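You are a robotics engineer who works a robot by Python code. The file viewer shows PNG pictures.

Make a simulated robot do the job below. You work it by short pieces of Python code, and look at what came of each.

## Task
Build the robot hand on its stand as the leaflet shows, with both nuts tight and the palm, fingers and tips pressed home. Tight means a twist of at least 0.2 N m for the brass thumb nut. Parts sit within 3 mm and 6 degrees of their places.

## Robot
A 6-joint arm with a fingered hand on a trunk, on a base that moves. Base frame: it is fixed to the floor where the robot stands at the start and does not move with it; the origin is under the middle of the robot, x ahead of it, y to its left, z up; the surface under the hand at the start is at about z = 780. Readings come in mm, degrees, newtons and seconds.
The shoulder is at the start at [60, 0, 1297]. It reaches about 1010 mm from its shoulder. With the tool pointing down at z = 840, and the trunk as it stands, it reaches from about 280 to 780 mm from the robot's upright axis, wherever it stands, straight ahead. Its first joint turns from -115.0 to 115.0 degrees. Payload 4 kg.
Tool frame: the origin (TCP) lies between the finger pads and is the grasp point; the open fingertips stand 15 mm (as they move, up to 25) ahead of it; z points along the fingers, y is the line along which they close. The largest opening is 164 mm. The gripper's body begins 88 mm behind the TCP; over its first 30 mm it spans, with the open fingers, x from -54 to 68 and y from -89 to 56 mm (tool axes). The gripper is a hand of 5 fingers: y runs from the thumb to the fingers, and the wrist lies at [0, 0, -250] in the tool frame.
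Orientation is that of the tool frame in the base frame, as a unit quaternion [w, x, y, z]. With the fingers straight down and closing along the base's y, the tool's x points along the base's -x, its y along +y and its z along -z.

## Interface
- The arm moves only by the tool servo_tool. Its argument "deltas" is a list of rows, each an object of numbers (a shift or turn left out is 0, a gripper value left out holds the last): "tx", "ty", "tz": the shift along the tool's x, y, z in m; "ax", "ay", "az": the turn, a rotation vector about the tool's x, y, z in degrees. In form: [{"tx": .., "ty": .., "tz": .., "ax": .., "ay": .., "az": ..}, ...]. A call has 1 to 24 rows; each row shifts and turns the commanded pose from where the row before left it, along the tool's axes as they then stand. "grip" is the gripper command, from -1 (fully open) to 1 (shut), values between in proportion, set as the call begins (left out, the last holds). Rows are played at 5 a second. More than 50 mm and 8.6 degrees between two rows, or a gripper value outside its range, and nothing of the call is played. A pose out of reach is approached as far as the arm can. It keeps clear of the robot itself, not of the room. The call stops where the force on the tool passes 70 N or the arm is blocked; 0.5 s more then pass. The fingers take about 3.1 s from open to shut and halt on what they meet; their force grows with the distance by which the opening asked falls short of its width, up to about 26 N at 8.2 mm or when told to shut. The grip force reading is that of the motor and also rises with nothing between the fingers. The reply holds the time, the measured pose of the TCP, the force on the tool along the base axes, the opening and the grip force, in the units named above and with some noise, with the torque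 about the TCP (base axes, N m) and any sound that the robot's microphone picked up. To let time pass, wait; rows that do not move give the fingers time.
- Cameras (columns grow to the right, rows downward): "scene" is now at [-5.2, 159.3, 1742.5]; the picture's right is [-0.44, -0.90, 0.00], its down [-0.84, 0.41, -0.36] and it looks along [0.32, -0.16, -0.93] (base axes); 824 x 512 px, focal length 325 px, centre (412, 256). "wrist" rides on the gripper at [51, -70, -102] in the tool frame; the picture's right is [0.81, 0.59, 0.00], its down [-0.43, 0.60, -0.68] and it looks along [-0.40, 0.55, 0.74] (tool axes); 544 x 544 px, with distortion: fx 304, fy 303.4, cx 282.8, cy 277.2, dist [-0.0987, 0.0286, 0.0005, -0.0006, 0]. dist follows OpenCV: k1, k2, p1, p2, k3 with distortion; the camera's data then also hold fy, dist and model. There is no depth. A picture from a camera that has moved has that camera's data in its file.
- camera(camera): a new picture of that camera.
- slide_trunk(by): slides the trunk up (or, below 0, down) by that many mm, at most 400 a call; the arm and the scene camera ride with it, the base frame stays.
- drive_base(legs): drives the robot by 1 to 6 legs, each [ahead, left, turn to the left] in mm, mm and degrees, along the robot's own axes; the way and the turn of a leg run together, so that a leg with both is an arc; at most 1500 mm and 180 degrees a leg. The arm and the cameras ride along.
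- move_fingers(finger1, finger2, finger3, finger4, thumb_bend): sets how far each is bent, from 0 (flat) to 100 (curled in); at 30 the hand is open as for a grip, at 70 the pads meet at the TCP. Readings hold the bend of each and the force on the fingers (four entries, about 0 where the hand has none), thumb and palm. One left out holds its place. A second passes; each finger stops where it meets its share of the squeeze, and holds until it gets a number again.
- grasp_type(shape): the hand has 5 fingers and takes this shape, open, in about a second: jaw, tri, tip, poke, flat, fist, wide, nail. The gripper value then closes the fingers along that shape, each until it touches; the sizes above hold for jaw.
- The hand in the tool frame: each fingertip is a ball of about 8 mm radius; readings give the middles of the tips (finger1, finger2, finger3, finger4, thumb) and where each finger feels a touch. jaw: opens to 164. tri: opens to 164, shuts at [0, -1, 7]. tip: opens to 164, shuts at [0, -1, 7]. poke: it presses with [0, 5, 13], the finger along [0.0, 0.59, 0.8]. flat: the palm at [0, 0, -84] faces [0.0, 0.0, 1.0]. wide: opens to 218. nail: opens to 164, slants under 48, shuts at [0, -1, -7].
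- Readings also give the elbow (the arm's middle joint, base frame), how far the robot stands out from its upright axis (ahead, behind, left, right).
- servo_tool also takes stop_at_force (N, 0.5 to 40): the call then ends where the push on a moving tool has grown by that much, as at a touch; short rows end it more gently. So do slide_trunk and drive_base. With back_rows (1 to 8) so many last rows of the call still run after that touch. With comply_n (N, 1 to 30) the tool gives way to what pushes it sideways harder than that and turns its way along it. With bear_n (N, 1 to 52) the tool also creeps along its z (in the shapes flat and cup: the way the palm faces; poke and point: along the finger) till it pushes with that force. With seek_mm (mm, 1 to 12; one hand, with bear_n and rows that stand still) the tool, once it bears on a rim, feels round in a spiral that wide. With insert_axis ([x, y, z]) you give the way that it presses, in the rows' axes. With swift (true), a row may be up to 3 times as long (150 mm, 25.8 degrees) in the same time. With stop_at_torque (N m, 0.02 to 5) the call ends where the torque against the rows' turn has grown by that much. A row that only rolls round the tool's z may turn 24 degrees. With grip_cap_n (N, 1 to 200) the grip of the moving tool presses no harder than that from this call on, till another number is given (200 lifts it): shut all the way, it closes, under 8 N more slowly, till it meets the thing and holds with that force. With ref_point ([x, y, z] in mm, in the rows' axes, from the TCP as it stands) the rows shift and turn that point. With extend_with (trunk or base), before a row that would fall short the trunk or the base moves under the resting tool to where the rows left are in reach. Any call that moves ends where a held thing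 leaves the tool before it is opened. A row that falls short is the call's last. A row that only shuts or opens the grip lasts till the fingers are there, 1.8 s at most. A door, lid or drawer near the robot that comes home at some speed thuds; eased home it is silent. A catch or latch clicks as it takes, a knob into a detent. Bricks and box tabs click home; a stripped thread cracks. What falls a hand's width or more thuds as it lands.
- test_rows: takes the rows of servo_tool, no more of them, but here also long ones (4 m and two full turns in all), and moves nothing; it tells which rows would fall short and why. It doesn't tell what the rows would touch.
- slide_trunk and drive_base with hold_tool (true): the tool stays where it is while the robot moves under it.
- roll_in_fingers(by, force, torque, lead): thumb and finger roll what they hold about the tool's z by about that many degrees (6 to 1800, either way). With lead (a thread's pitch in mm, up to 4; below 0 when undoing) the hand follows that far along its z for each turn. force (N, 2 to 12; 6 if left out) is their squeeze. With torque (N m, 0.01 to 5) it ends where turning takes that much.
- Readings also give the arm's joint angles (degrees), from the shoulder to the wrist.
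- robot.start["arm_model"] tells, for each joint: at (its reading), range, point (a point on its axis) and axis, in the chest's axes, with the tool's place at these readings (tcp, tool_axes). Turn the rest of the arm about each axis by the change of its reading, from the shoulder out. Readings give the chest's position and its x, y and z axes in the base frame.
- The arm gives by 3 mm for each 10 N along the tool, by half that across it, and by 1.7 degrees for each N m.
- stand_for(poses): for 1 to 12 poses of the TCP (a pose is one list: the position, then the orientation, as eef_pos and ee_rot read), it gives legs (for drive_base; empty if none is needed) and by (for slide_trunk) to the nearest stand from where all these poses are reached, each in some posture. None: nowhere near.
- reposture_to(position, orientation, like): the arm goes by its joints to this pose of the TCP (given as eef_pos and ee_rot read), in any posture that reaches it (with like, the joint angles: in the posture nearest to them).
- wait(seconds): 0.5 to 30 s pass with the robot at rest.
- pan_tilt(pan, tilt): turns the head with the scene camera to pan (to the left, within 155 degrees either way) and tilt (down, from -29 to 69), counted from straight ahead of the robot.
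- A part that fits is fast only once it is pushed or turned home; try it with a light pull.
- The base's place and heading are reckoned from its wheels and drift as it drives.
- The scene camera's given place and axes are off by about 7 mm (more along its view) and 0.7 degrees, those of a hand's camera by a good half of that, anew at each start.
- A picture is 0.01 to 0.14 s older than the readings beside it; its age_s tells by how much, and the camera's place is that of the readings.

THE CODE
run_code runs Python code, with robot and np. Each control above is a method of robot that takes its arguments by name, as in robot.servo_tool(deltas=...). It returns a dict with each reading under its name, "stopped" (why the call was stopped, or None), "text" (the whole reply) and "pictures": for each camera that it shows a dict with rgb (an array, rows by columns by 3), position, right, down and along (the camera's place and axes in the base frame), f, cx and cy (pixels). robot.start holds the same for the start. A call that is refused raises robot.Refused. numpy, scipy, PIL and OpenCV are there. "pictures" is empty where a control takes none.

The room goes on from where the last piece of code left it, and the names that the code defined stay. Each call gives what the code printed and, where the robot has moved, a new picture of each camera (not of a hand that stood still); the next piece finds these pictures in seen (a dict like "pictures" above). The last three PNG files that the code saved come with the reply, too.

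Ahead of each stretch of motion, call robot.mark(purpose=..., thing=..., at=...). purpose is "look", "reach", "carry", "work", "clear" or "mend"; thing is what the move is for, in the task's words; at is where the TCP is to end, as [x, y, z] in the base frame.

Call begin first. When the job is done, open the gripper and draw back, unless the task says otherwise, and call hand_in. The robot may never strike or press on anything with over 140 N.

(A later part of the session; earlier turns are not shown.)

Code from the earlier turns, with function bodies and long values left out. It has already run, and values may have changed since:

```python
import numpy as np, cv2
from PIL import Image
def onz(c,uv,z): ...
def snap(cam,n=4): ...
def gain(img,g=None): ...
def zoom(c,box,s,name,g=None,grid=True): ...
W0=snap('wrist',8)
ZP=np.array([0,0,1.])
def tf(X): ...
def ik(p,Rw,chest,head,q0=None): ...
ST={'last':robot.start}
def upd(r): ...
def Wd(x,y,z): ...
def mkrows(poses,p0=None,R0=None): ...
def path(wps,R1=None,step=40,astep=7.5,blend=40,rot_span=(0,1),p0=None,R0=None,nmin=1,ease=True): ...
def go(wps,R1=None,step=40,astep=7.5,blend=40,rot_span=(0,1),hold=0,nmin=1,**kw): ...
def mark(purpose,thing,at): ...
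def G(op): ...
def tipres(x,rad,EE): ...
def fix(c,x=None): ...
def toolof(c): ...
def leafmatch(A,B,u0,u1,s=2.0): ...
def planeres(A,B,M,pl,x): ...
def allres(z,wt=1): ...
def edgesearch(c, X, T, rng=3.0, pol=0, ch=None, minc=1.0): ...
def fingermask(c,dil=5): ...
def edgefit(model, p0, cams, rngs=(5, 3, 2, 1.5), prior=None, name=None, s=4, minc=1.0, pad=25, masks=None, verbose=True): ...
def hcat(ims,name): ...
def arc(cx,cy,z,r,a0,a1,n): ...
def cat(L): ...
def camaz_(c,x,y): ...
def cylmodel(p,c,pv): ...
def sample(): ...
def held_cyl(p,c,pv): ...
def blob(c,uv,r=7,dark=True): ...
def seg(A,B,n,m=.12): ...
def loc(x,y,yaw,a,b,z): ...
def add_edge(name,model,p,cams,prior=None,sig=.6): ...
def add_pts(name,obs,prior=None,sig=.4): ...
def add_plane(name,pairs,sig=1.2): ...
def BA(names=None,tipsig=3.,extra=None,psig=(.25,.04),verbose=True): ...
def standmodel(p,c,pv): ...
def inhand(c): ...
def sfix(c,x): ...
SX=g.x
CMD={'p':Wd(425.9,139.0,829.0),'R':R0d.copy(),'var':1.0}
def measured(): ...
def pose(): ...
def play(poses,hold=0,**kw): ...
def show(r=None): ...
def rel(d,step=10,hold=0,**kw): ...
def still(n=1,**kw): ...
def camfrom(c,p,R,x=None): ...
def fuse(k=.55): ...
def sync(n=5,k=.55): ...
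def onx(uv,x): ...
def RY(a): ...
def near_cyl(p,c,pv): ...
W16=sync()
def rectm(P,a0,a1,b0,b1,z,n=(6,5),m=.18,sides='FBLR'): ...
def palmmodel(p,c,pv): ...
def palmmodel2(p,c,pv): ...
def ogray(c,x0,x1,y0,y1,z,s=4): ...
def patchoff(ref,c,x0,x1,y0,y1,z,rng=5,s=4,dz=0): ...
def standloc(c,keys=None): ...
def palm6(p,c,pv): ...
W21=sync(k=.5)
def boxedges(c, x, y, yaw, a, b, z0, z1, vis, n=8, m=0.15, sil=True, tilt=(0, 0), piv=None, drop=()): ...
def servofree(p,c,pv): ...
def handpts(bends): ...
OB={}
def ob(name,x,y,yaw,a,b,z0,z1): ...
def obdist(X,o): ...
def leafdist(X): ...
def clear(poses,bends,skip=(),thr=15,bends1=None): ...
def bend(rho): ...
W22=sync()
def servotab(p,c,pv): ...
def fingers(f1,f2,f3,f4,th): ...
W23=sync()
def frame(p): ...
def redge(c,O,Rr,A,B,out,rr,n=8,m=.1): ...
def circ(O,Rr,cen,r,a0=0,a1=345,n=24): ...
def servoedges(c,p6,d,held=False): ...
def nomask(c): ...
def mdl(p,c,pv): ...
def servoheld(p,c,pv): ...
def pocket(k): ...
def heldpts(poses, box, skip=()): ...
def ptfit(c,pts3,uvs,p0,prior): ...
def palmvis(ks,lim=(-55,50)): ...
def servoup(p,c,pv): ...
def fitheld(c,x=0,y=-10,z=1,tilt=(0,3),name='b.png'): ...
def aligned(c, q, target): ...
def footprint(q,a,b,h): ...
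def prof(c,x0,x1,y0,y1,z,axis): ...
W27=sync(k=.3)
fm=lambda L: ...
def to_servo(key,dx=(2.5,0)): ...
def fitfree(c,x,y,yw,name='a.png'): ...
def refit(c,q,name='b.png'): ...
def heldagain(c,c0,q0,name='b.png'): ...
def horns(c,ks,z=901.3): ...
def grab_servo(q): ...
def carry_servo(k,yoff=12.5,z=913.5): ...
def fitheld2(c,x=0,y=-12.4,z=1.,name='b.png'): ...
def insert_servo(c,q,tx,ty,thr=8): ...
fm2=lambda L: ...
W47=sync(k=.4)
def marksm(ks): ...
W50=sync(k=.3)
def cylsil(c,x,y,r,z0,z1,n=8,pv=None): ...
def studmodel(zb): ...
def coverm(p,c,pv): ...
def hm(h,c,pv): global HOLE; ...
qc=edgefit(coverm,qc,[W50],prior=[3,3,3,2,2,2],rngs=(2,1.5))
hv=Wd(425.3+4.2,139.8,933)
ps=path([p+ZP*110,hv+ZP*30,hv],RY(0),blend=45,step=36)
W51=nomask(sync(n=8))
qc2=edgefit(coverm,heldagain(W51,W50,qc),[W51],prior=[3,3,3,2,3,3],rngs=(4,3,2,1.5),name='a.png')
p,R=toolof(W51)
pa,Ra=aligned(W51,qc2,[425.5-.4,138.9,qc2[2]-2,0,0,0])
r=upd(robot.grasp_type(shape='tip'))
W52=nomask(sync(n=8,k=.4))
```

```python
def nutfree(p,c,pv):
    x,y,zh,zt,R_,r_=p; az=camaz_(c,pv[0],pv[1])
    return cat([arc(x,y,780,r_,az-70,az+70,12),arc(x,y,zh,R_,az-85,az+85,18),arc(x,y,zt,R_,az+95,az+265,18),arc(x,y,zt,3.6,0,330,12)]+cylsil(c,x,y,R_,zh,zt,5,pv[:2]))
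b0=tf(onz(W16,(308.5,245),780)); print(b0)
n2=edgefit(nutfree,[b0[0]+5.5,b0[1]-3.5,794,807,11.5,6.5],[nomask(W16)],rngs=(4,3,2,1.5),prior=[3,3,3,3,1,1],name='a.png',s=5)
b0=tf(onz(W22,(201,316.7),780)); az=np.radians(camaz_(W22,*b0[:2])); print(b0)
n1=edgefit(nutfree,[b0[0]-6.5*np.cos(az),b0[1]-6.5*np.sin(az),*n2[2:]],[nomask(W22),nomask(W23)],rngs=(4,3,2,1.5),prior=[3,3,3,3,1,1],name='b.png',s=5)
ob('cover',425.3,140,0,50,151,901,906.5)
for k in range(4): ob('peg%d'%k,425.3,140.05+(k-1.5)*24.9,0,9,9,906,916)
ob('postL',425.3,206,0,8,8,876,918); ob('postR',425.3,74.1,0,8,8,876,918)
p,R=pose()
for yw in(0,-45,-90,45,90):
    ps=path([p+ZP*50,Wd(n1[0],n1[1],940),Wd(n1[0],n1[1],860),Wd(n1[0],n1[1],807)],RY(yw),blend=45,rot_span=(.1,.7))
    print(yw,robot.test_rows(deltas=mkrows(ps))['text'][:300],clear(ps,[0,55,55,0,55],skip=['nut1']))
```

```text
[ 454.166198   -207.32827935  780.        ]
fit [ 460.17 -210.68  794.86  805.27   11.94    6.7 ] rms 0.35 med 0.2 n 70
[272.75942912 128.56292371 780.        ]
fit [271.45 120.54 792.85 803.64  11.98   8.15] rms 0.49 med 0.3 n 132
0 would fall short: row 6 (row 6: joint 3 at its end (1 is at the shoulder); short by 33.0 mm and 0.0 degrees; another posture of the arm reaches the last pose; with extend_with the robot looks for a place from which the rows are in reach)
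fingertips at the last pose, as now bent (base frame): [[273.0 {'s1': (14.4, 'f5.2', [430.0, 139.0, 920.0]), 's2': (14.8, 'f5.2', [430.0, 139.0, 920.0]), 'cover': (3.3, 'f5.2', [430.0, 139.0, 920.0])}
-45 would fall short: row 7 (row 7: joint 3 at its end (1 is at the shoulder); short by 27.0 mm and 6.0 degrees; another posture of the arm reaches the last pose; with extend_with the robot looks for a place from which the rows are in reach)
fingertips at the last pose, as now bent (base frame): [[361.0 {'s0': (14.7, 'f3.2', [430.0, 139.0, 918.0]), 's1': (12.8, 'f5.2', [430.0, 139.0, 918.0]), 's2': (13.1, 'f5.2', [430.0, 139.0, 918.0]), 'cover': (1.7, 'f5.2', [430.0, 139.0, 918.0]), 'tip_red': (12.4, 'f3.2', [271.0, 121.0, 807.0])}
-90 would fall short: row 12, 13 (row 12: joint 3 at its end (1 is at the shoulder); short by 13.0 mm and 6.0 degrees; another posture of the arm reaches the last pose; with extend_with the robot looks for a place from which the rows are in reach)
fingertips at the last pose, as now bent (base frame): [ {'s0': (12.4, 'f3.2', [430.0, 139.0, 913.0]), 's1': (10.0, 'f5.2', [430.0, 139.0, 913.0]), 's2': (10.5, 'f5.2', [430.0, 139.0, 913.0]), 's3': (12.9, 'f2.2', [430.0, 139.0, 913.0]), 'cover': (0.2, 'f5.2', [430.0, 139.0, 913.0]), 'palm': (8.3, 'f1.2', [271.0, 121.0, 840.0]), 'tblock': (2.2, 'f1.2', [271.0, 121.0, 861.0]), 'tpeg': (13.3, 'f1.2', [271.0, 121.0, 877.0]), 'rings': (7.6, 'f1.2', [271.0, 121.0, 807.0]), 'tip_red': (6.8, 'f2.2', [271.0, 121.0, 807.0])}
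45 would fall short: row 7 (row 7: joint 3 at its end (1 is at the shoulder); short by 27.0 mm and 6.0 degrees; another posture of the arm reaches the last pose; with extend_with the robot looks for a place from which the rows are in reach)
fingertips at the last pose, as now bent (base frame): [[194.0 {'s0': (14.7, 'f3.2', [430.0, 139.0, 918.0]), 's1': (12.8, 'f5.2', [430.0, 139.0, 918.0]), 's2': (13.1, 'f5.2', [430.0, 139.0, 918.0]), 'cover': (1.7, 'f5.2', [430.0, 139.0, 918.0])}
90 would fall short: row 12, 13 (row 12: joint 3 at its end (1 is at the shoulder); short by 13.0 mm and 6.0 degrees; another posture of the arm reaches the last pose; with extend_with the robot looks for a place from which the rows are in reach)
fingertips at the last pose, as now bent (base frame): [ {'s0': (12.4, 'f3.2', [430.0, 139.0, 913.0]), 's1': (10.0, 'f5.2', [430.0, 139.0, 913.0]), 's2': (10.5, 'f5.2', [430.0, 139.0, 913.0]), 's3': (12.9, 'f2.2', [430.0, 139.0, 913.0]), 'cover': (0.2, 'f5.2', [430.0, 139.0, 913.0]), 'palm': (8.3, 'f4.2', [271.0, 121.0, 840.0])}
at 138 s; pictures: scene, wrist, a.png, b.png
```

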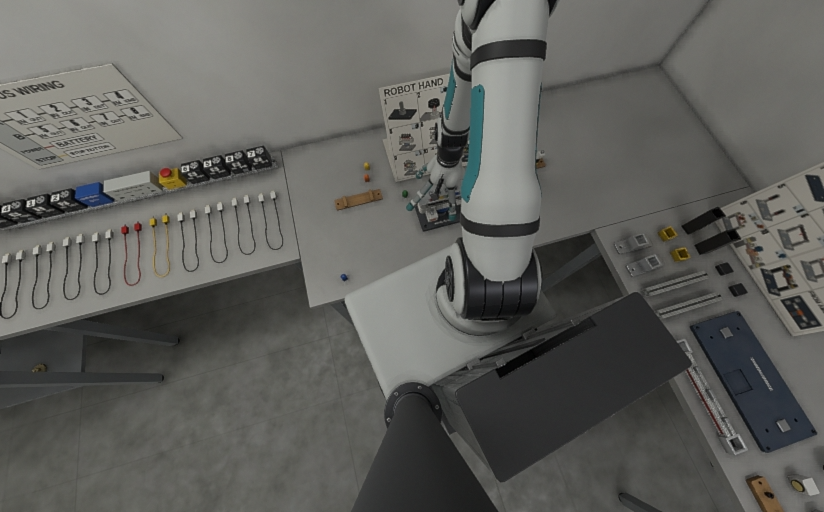

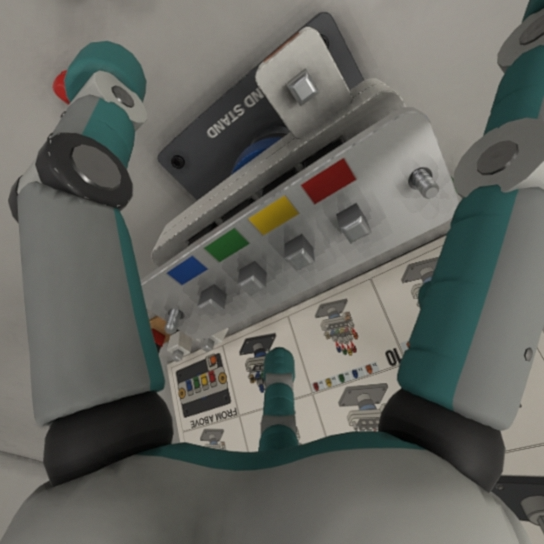

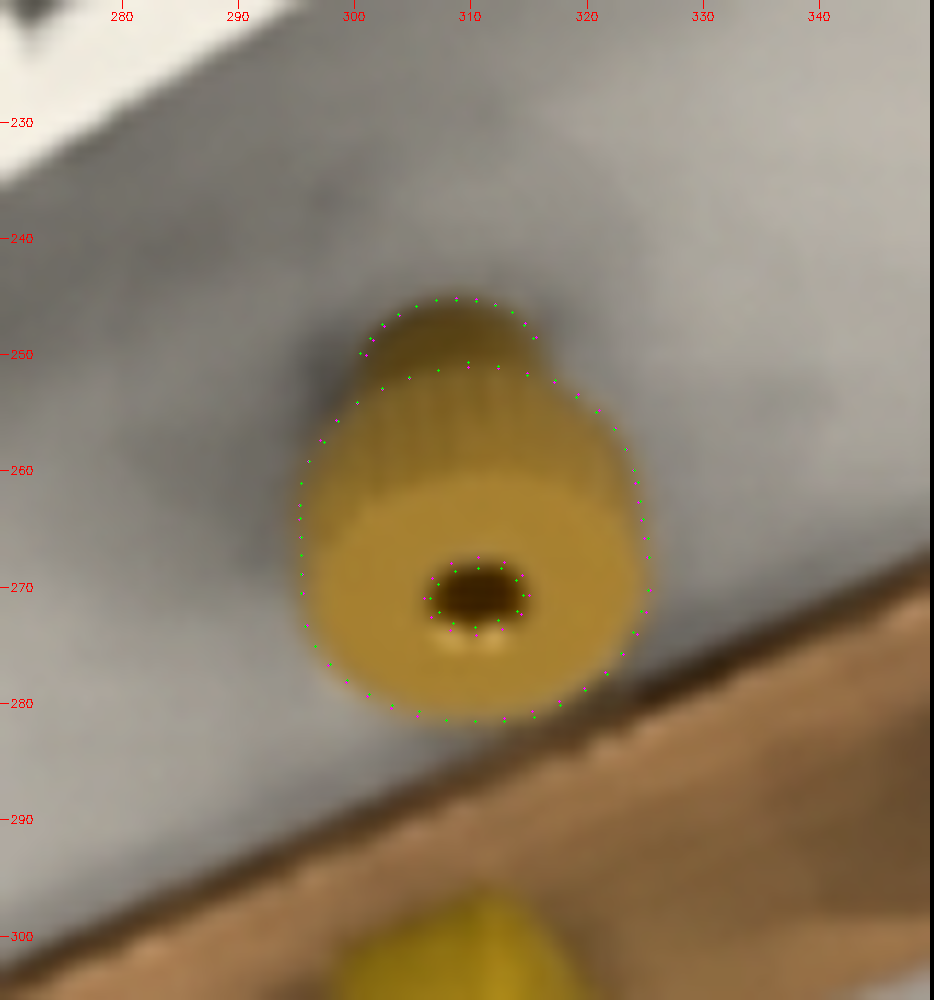

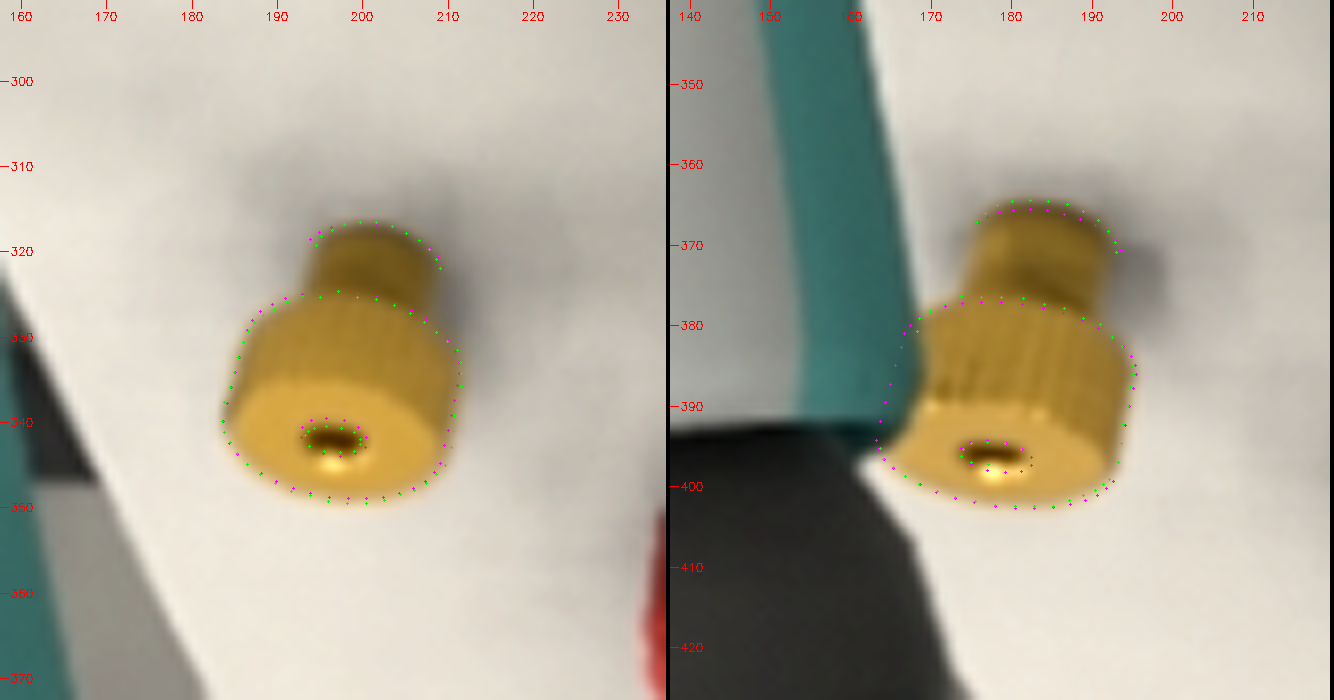

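```python
CH=np.array(ST['last']['chest position'])
def j4s(ps):
    out=[];x0=None
    for p,R in ps:
        x0,e=ik(p,R,CH,0.05,x0); out.append((int(x0[2]),int(x0[4])))
    return out
NUT1=np.array([271.5,120.5]); ob('nut1',*NUT1,0,24,24,780,805); ob('nut2',460.2,-210.7,0,24,24,780,805)
p,R=pose(); hv=Wd(*NUT1,850)
ps=path([p+ZP*45,Wd(335,128,935),hv+ZP*22,hv],RY(0),blend=30)
print(j4s(ps)); print(robot.test_rows(deltas=mkrows(ps+[(hv-ZP*44,RY(0))]))['text'][:200],clear([pose()]+ps,[0,33,33,0,33],bends1=[0,57,57,0,57]))
```

```text
[(126, 15), (129, 17), (135, 13), (140, 8), (144, 1), (145, -5), (145, -10), (143, -11)]
every row is in reach
fingertips at the last pose, as now bent (base frame): [[273.0, 186.0, 818.0], [369.0, 107.0, 800.0], [351.0, 3.0, 799.0], [233.0, -35.0, 817.0], [202.0, 84.0, 799.0]] {'peg0': (9.4, 'f3.2', [371.0, 132.0, 941.0]), 'peg3': (9.4, 'f2.2', [371.0, 132.0, 941.0]), 'postR': (14.3, 'f3.2', [371.0, 132.0, 941.0]), 'peg2': (12.8, 'f2.2', [371.0, 132.0, 941.0]), 'cover': (13.9, 'f2.2', [346.0, 129.0, 935.0])}
at 138 s; pictures: scene, wrist
```

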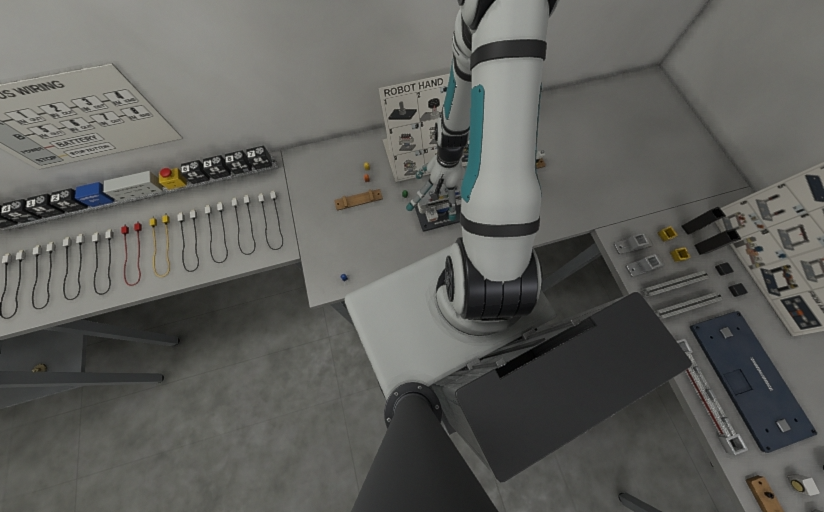

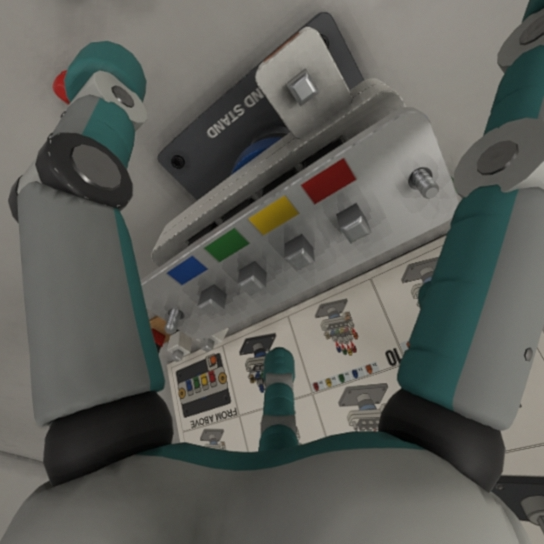

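```python
ps=path([p+ZP*52,Wd(335,128,940),hv+ZP*22,hv],RY(0),blend=30,step=30)
mark('reach','brass thumb nut',Wd(*NUT1,806))
r=play(ps,grip=G(58)); show(r); print(r['bend'],r['fingertips'])
W53=nomask(sync(n=8))
n1=edgefit(nutfree,[*NUT1,793.5,804.5,12,7],[W53],rngs=(7,4,3,2,1.5),prior=[4,4,2,2,.5,.5],name='a.png',s=5)
```

```text
t 140.6 cmd [271.5 120.5 850. ] cam-cmd [-0.9 -1.3  0.8] eef-cmd [-0.2 -1.2  1.3] rot [ 0.09 -0.11 -0.08] 
   F [-0.7  0.2  0.8] T [ 0.   -0.01  0.01] open 58.0 gf 0.2 ff [0.0, 0.0, 0.1, 0.0, 0.0, 0.1] J [35.9, 47.9, 0.0, 143.9, 0.6, -11.7, -26.0] []
[0.0, 56.0, 56.0, 0.0, 55.0] [[112.5, -37.6, -10.9], [21.6, 28.9, 7.0], [-22.0, 29.4, 7.1], [-111.5, -37.2, -10.6], [-0.4, -37.8, 7.2]]
fit [271.52 119.56 794.75 804.15  12.04   7.2 ] rms 0.42 med 0.25 n 69
at 141 s; pictures: scene, wrist, a.png
```

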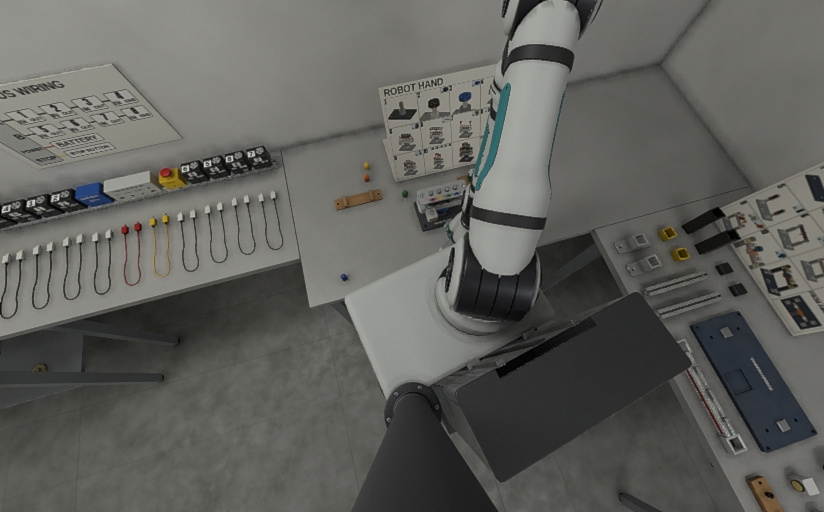

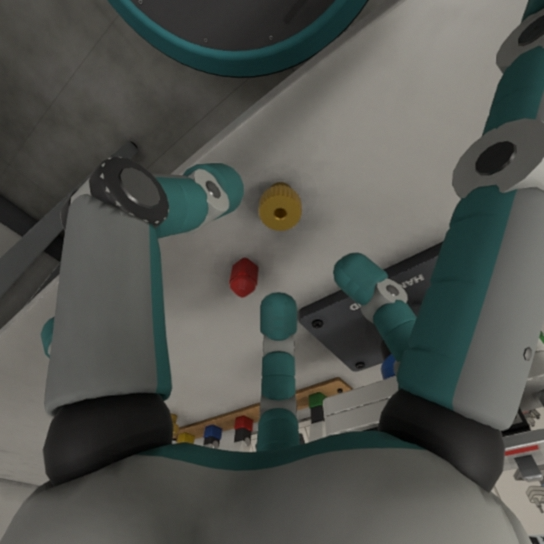

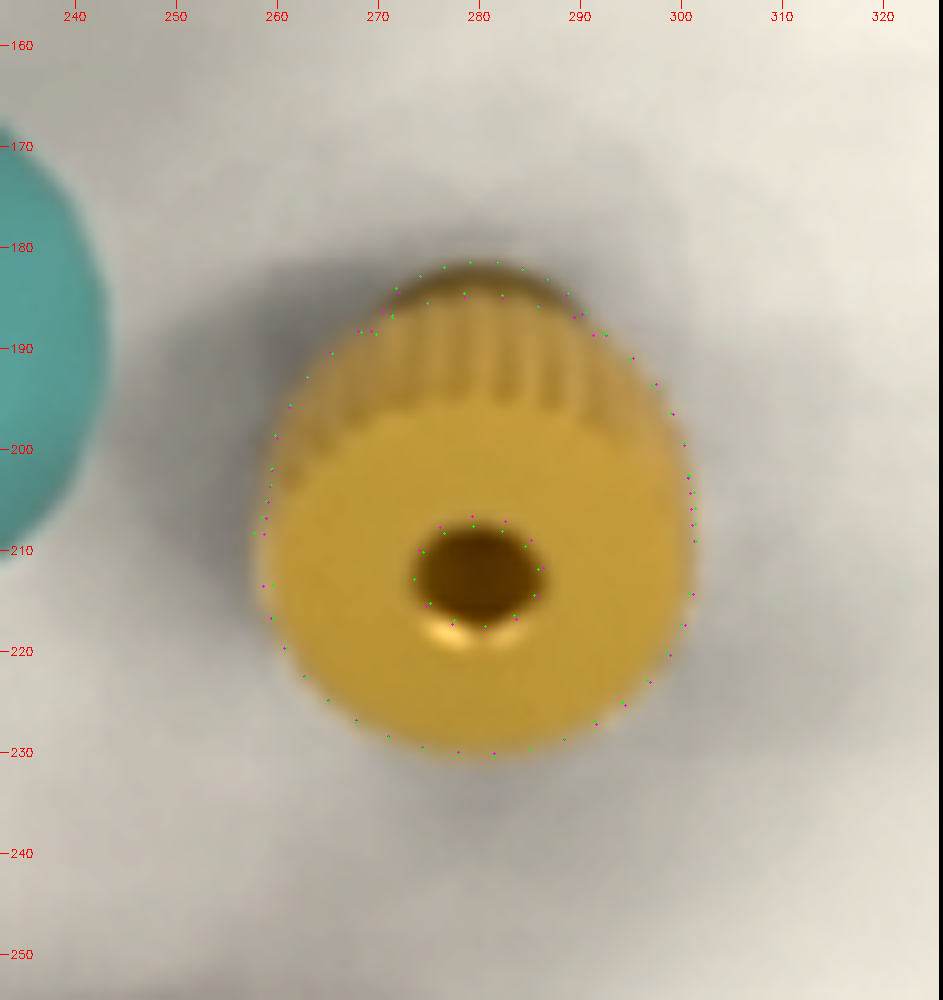

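```python
g=Wd(n1[0],n1[1],805.8)
go([g+ZP*20,g],RY(0),step=16,blend=10,grip=G(40),grip_cap_n=10)
r=still(3,grip=1); print(r['bend'],r['fingertips'],r.get('touch'))
W54=nomask(sync(n=8,k=.4)); zoom(W54,(225,190,335,310),8,'a.png');
```

```text
t 141.7 cmd [271.5 119.6 805.8] cam-cmd [0.2 0.3 0.8] eef-cmd [ 2.4 -0.   1.2] rot [ 0.12 -0.08 -0.13] 
   F [ 0.1 -0.5  0.5] T [-0.01 -0.01  0.01] open 40.2 gf 0.0 ff [0.0, 0.0, 0.1, 0.1, 0.0, 0.1] J [35.6, 57.1, 0.0, 138.7, 0.5, -15.7, -25.6] []
t 143.4 cmd [271.5 119.6 805.8] cam-cmd [ 0.9  2.2 -0.2] eef-cmd [2.  0.3 0.7] rot [ 0.17 -0.01 -0.14] 
   F [ 0.1 -0.8  0.1] T [0.   0.   0.02] open 19.1 gf 10.1 ff [0.1, 6.2, 5.5, 0.0, 9.3, 0.0] J [35.6, 57.2, 0.0, 138.7, 0.4, -15.8, -25.5] ['mean force: [-0.03, 0.02, 0.4]']
[14.0, 65.0, 65.0, 14.0, 65.0] [[103.9, -34.2, -2.5], [10.7, 13.8, 6.8], [-10.2, 14.4, 6.8], [-104.0, -34.5, -2.4], [0.3, -18.4, 6.5]] [None, [7.1, 8.7, 6.9], [-8.0, 11.4, 6.3], None, [-1.1, -13.5, 7.3]]
at 143 s; pictures: scene, wrist, a.png
```

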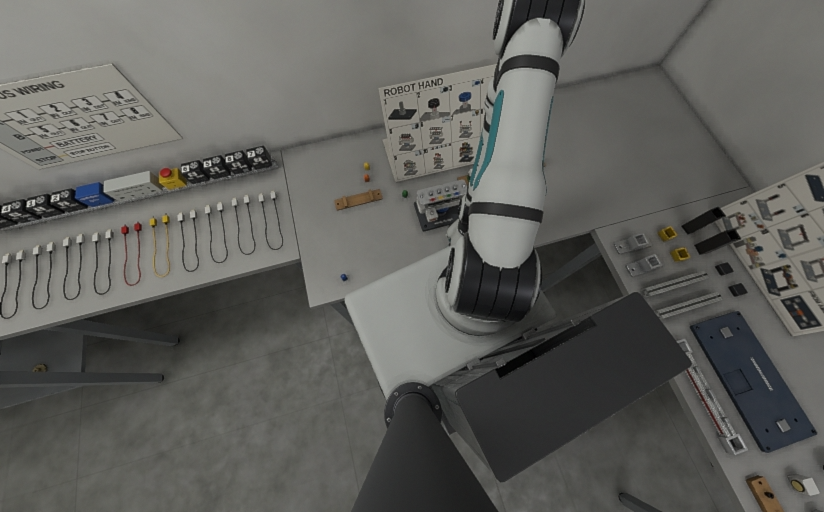

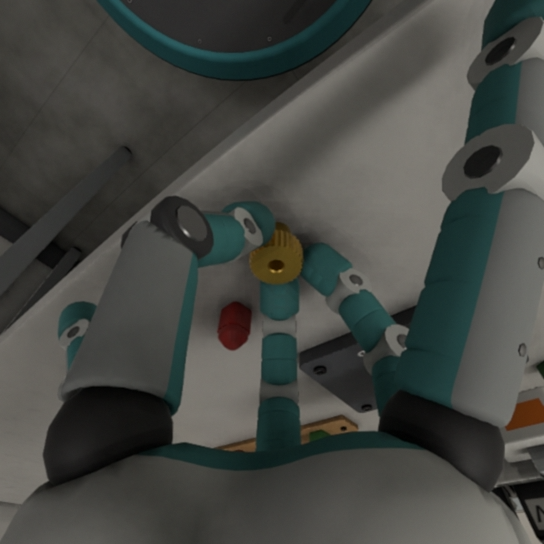

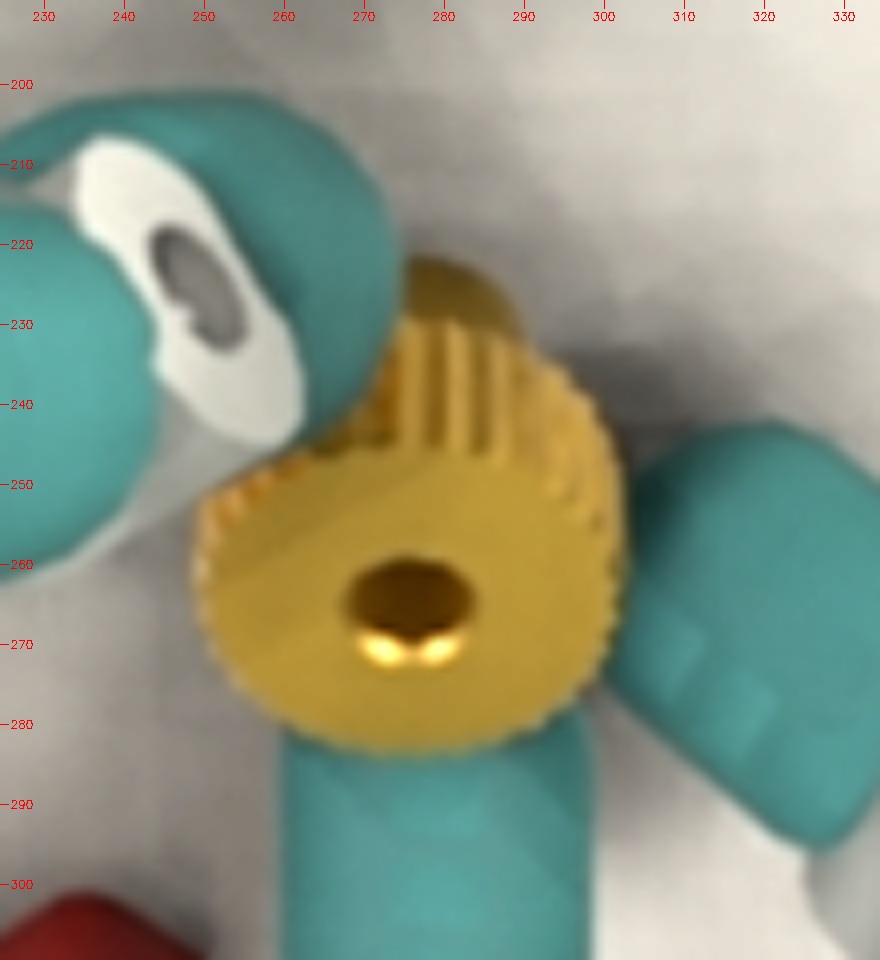

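```python
import inspect
print(list(OB.keys()))
print(pose())
```

```text
['plate', 'rings', 'palm', 'tblock', 'postL', 'postR', 'tip_yellow', 'tip_orange', 'tip_blue', 'tip_green', 'tip_red', 'rack', 'nut1', 'nut2', 's0', 's1', 's2', 's3', 'tpeg', 'rest', 'cover', 'peg0', 'peg1', 'peg2', 'peg3']
(array([289.42714359,  68.46982978, 805.9038612 ]), array([[ 1.81306513e-01,  9.83425918e-01, -1.18862719e-03],
       [ 9.83426631e-01, -1.81306501e-01,  1.18826388e-04],
       [-9.86488873e-05, -1.19047163e-03, -9.99999287e-01]]))
at 143 s; pictures: none, as the robot has not moved
```

```python
S4=sfix(snap('scene',6),SX)
Image.fromarray(cv2.resize(gain(S4['rgb'],None),None,fx=1.6,fy=1.6,interpolation=cv2.INTER_CUBIC)).save('a.png')
hcat([zoom(W54,(0,0,544,544),1.3,None),zoom(W27,(0,0,544,544),1.3,None)],'b.png')
hcat([zoom(W0,(0,0,544,544),1.3,None),zoom(W16,(0,0,544,544),1.3,None)],'c.png')
```

```text
at 143 s; pictures: a.png, b.png, c.png
```

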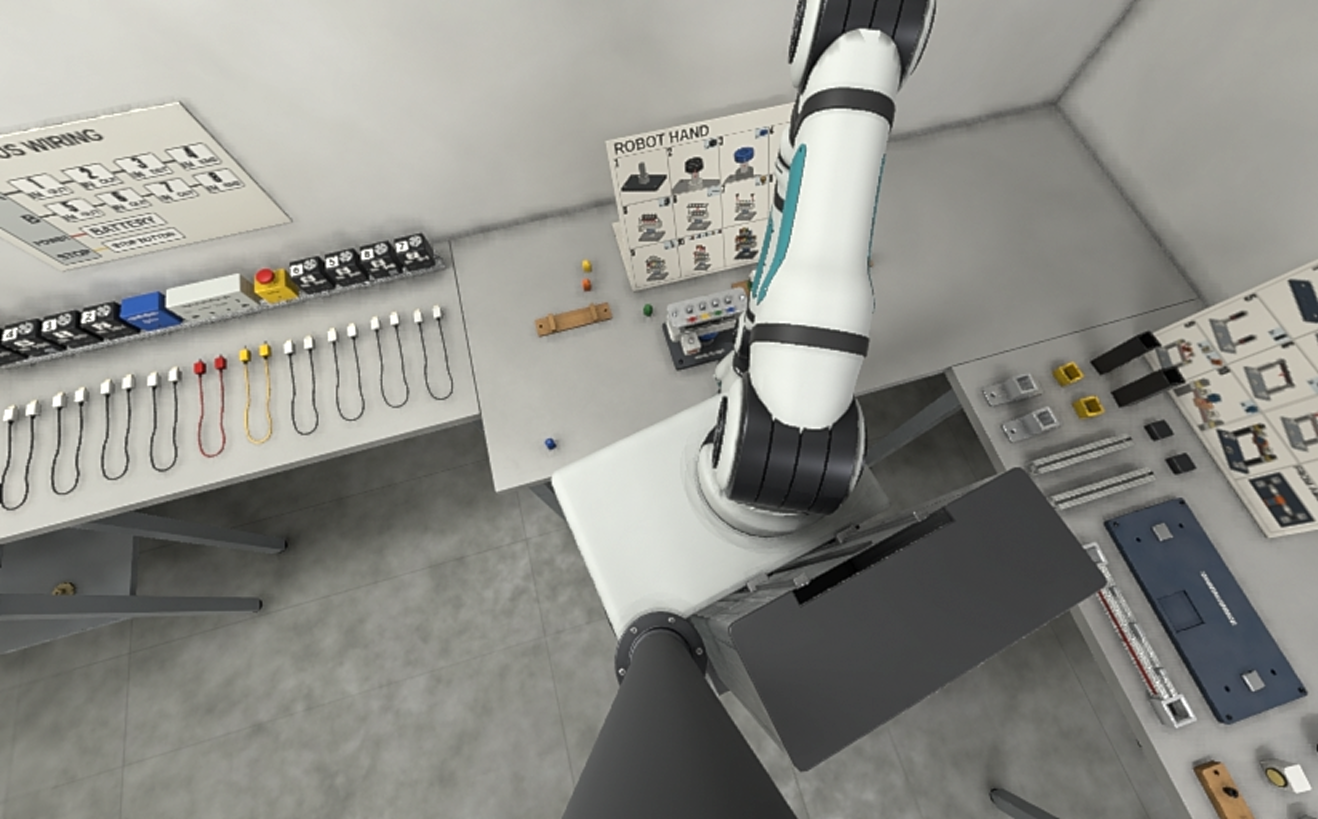

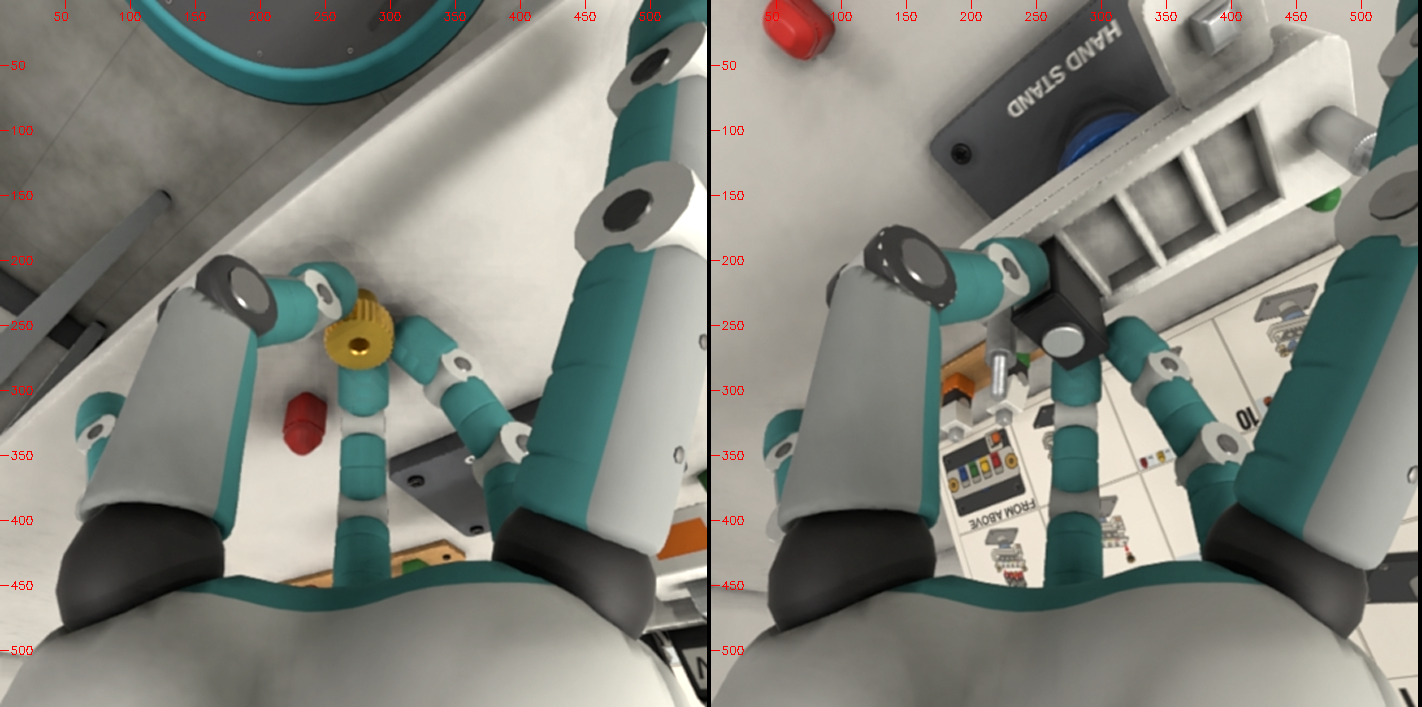

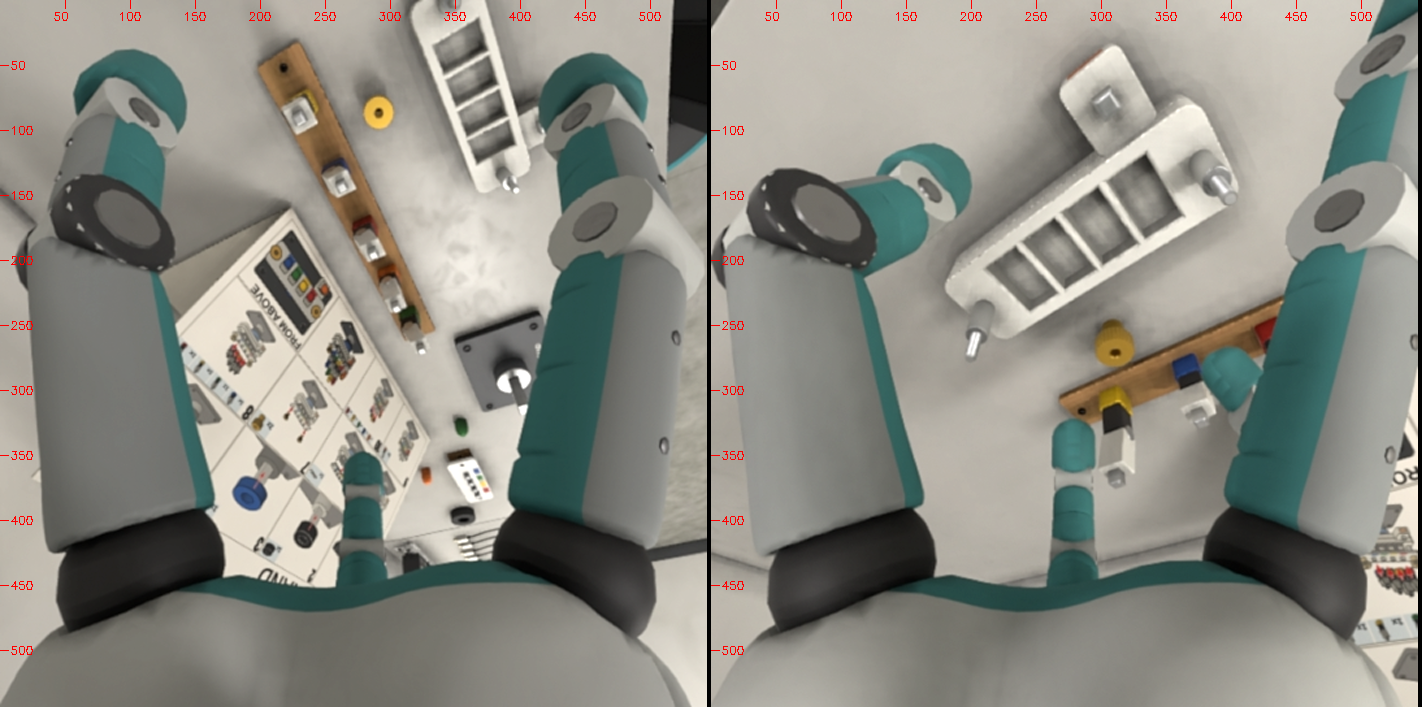

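```python
zoom(W54,(220,190,340,310),8,'a.png')
r=ST['last']; print(r['text'])
```

```text
time: 143.4
eef_pos: [290.8, 68.0, 806.5]
ee_rot: [0.0, 0.768, 0.641, -0.001]
ft_force: [0.0, -0.8, 0.1]
mean force: [-0.03, 0.02, 0.4]
torque: [0.0, 0.0, 0.02]
opening: 19.1
gripper_force: 10.1
shape: tip
bend: [14.0, 65.0, 65.0, 14.0, 65.0]
finger forces: [0.1, 6.2, 5.5, 0.0, 9.3, 0.0]
fingertips: [[103.9, -34.2, -2.5], [10.7, 13.8, 6.8], [-10.2, 14.4, 6.8], [-104.0, -34.5, -2.4], [0.3, -18.4, 6.5]]
touch: [-, [7.1, 8.7, 6.9], [-8.0, 11.4, 6.3], -, [-1.1, -13.5, 7.3]]
joint angles: [35.6, 57.2, 0.0, 138.7, 0.4, -15.8, -25.5]
elbow: [349.7, 26.4, 1457.0]
joints allow a turn about the tool's z of: [190.0, -140.0]
trunk travel left (down, up): [-826.0, 164.0]
robot x, y, heading: [27.5, 209.8, 0.1]
stands out: [400.0, 321.0, 308.0, 308.0]
chest position: [31.9, 210.8, 1296.9]
chest axes: [[1.0, 0.0009, -0.001], [-0.0009, 1.0, 0.0001], [0.001, -0.0001, 1.0]]
head pan, tilt: [-26.0, 68.8]
at 143 s; pictures: a.png
```

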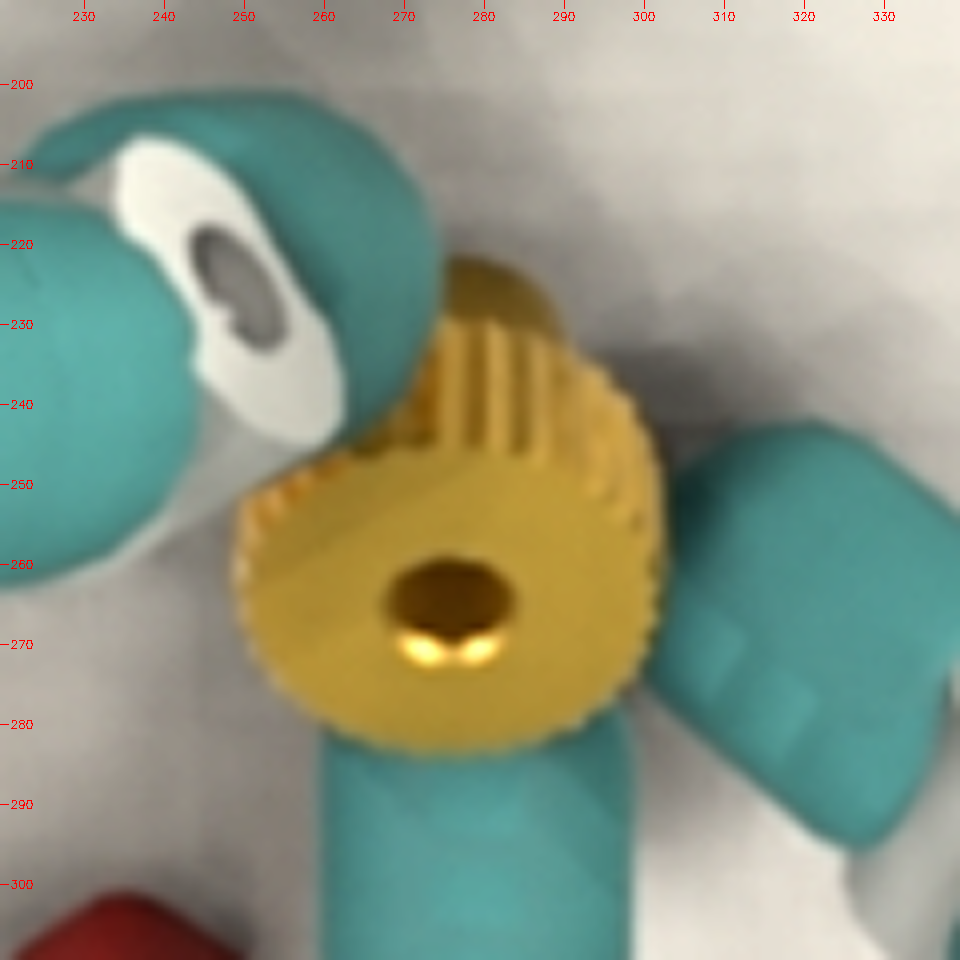

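```python
def fcirc(O,Rr,z,r,a0,a1,n):
    a=np.radians(np.linspace(a0,a1,n)); return O+Rr[:,2]*z+r*(np.outer(np.cos(a),Rr[:,0])+np.outer(np.sin(a),Rr[:,1])), np.outer(-np.sin(a),Rr[:,0])+np.outer(np.cos(a),Rr[:,1])
def nutheld(p,c,pv):
    O,Rr=frame([p[0],p[1],p[2],0,p[3],p[4]]); az=camaz_(c,pv[0],pv[1])
    return cat([fcirc(O,Rr,-24.5,7,az-5,az+55,8),fcirc(O,Rr,-10,11.9,az,az+80,10),fcirc(O,Rr,0,11.9,az+100,az+275,22),fcirc(O,Rr,0,3.6,az-100,az+100,10)])
qn=edgefit(nutheld,[271.5,119.6,804.5,0,0],[W54],rngs=(3,2,1.5),prior=[5,5,.3,5,5],name='a.png')
print(tf(pose()[0]))
OB.pop('nut1',None)
ps=path([Wd(271.5,119.6,862),Wd(335,140,950),Wd(425.3,206,957)],RY(0),step=38,blend=45)
print(len(ps),[tf(p).round(0).tolist() for p,R in ps]); print(j4s(ps))
print(clear(ps,[30,65,65,30,65])); print(heldpts(ps,((0,0,14),(12,12,12))))
print(robot.test_rows(deltas=mkrows(ps))['text'])
```

```text
fit [271.95 118.21 804.46   1.18   0.85] rms 0.38 med 0.18 n 37
[272.10302391 120.06720375 805.9038612 ]
9 [[272.0, 120.0, 819.0], [273.0, 120.0, 848.0], [287.0, 125.0, 882.0], [308.0, 131.0, 912.0], [332.0, 142.0, 938.0], [361.0, 159.0, 951.0], [391.0, 181.0, 954.0], [415.0, 198.0, 956.0], [425.0, 206.0, 957.0]]
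[(140, -14), (143, -11), (145, -6), (145, 0), (143, 6), (140, 11), (136, 14), (132, 16), (131, 17)]
{}
{'postL': (11.8, [407.0, 193.0, 956.0]), 'peg3': (13.7, [407.0, 193.0, 956.0])}
every row is in reach
fingertips at the last pose, as now bent (base frame): [[441.0, 233.0, 961.0], [471.0, 132.0, 951.0], [468.0, 111.0, 951.0], [403.0, 28.0, 960.0], [438.0, 128.0, 951.0]]
at 143 s; pictures: scene, wrist, a.png
```

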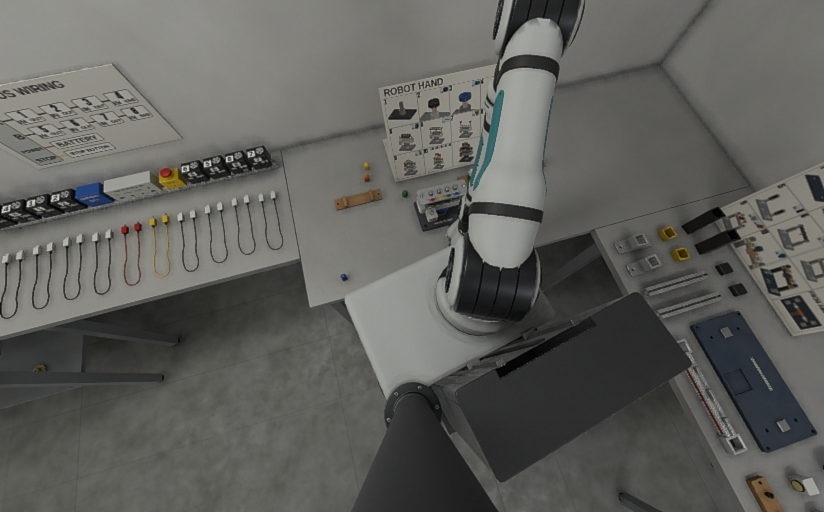

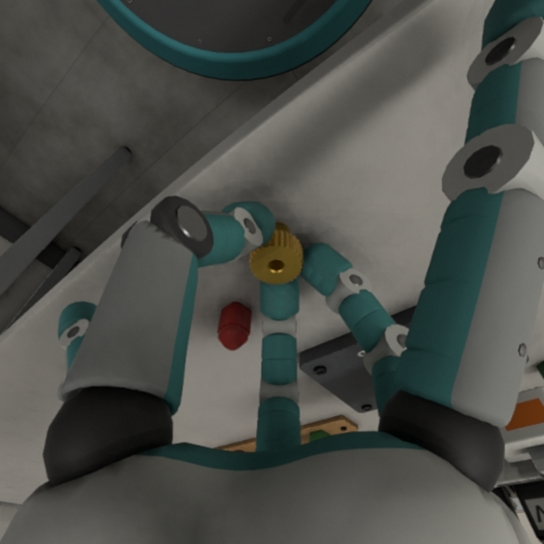

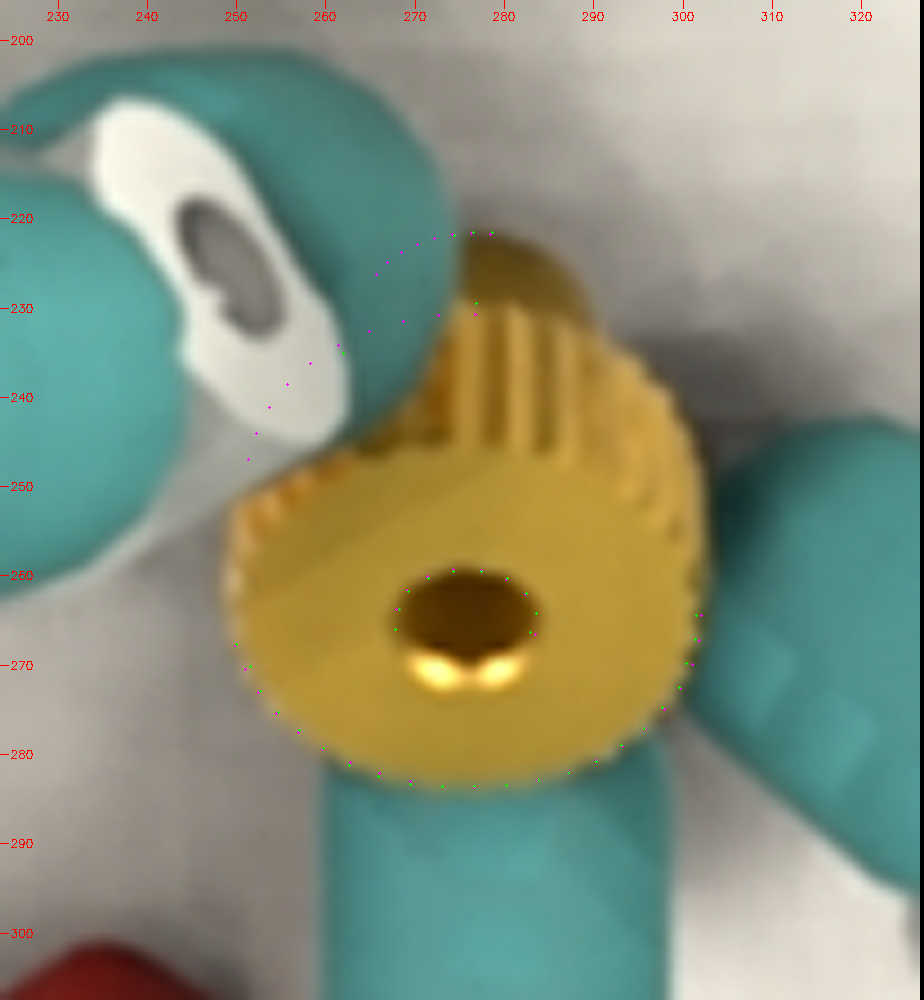

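```python
def nutheld(p,c,pv):
    O,Rr=frame([p[0],p[1],p[2],0,p[3],p[4]]); az=camaz_(c,pv[0],pv[1])
    return cat([fcirc(O,Rr,-24.5,7,az-50,az+3,8),fcirc(O,Rr,-10,11.9,az-85,az,12),fcirc(O,Rr,0,11.9,az+85,az+260,22),fcirc(O,Rr,0,3.6,az-100,az+100,10)])
qn0=edgefit(nutheld,[271.5,119.6,804.5,0,0],[W54],rngs=(3,2,1.5),prior=[5,5,.3,5,5],name='a.png')
mark('carry','brass thumb nut',Wd(425.3,206,932))
r=play(path([Wd(272,120,862),Wd(335,140,950),Wd(425.4,207.3,957)],RY(0),step=38,blend=45),hold=2); show(r)
print(r['bend'],r['fingertips'])
W55=sync(6)
qn=edgefit(nutheld,np.r_[tf(pose()[0])+[0,-1.5,-1.4],0,0],[W55],rngs=(4,3,2,1.5),prior=[5,5,1,5,5],name='b.png')
zoom(W55,(200,150,370,320),6,'c.png')
```

```text
fit [2.7168e+02 1.1852e+02 8.0462e+02 5.0000e-01 1.5000e-01] rms 0.42 med 0.3 n 52
t 145.8 cmd [425.4 207.3 957. ] cam-cmd [ 0.5  1.3 -0.5] eef-cmd [0.4 0.9 0.5] rot [ 0.11  0.13 -0.03] 
   F [-0.6 -0.4  0. ] T [0.02 0.04 0.  ] open 19.1 gf 10.1 ff [0.0, 6.0, 5.6, 0.0, 9.0, 0.0] J [13.2, 30.6, 0.0, 131.6, 0.6, 17.8, -3.2] ['mean force: [-0.1, 0.25, -0.41]']
[28.0, 65.0, 65.0, 18.0, 65.0] [[89.3, -28.3, 5.0], [10.7, 13.8, 6.8], [-10.5, 14.3, 5.4], [-98.1, -31.5, 0.8], [0.3, -18.4, 6.5]]
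fit [4.2546e+02 2.0600e+02 9.5557e+02 5.7000e-01 9.1000e-01] rms 0.36 med 0.21 n 32
at 146 s; pictures: scene, wrist, a.png, b.png, c.png
```

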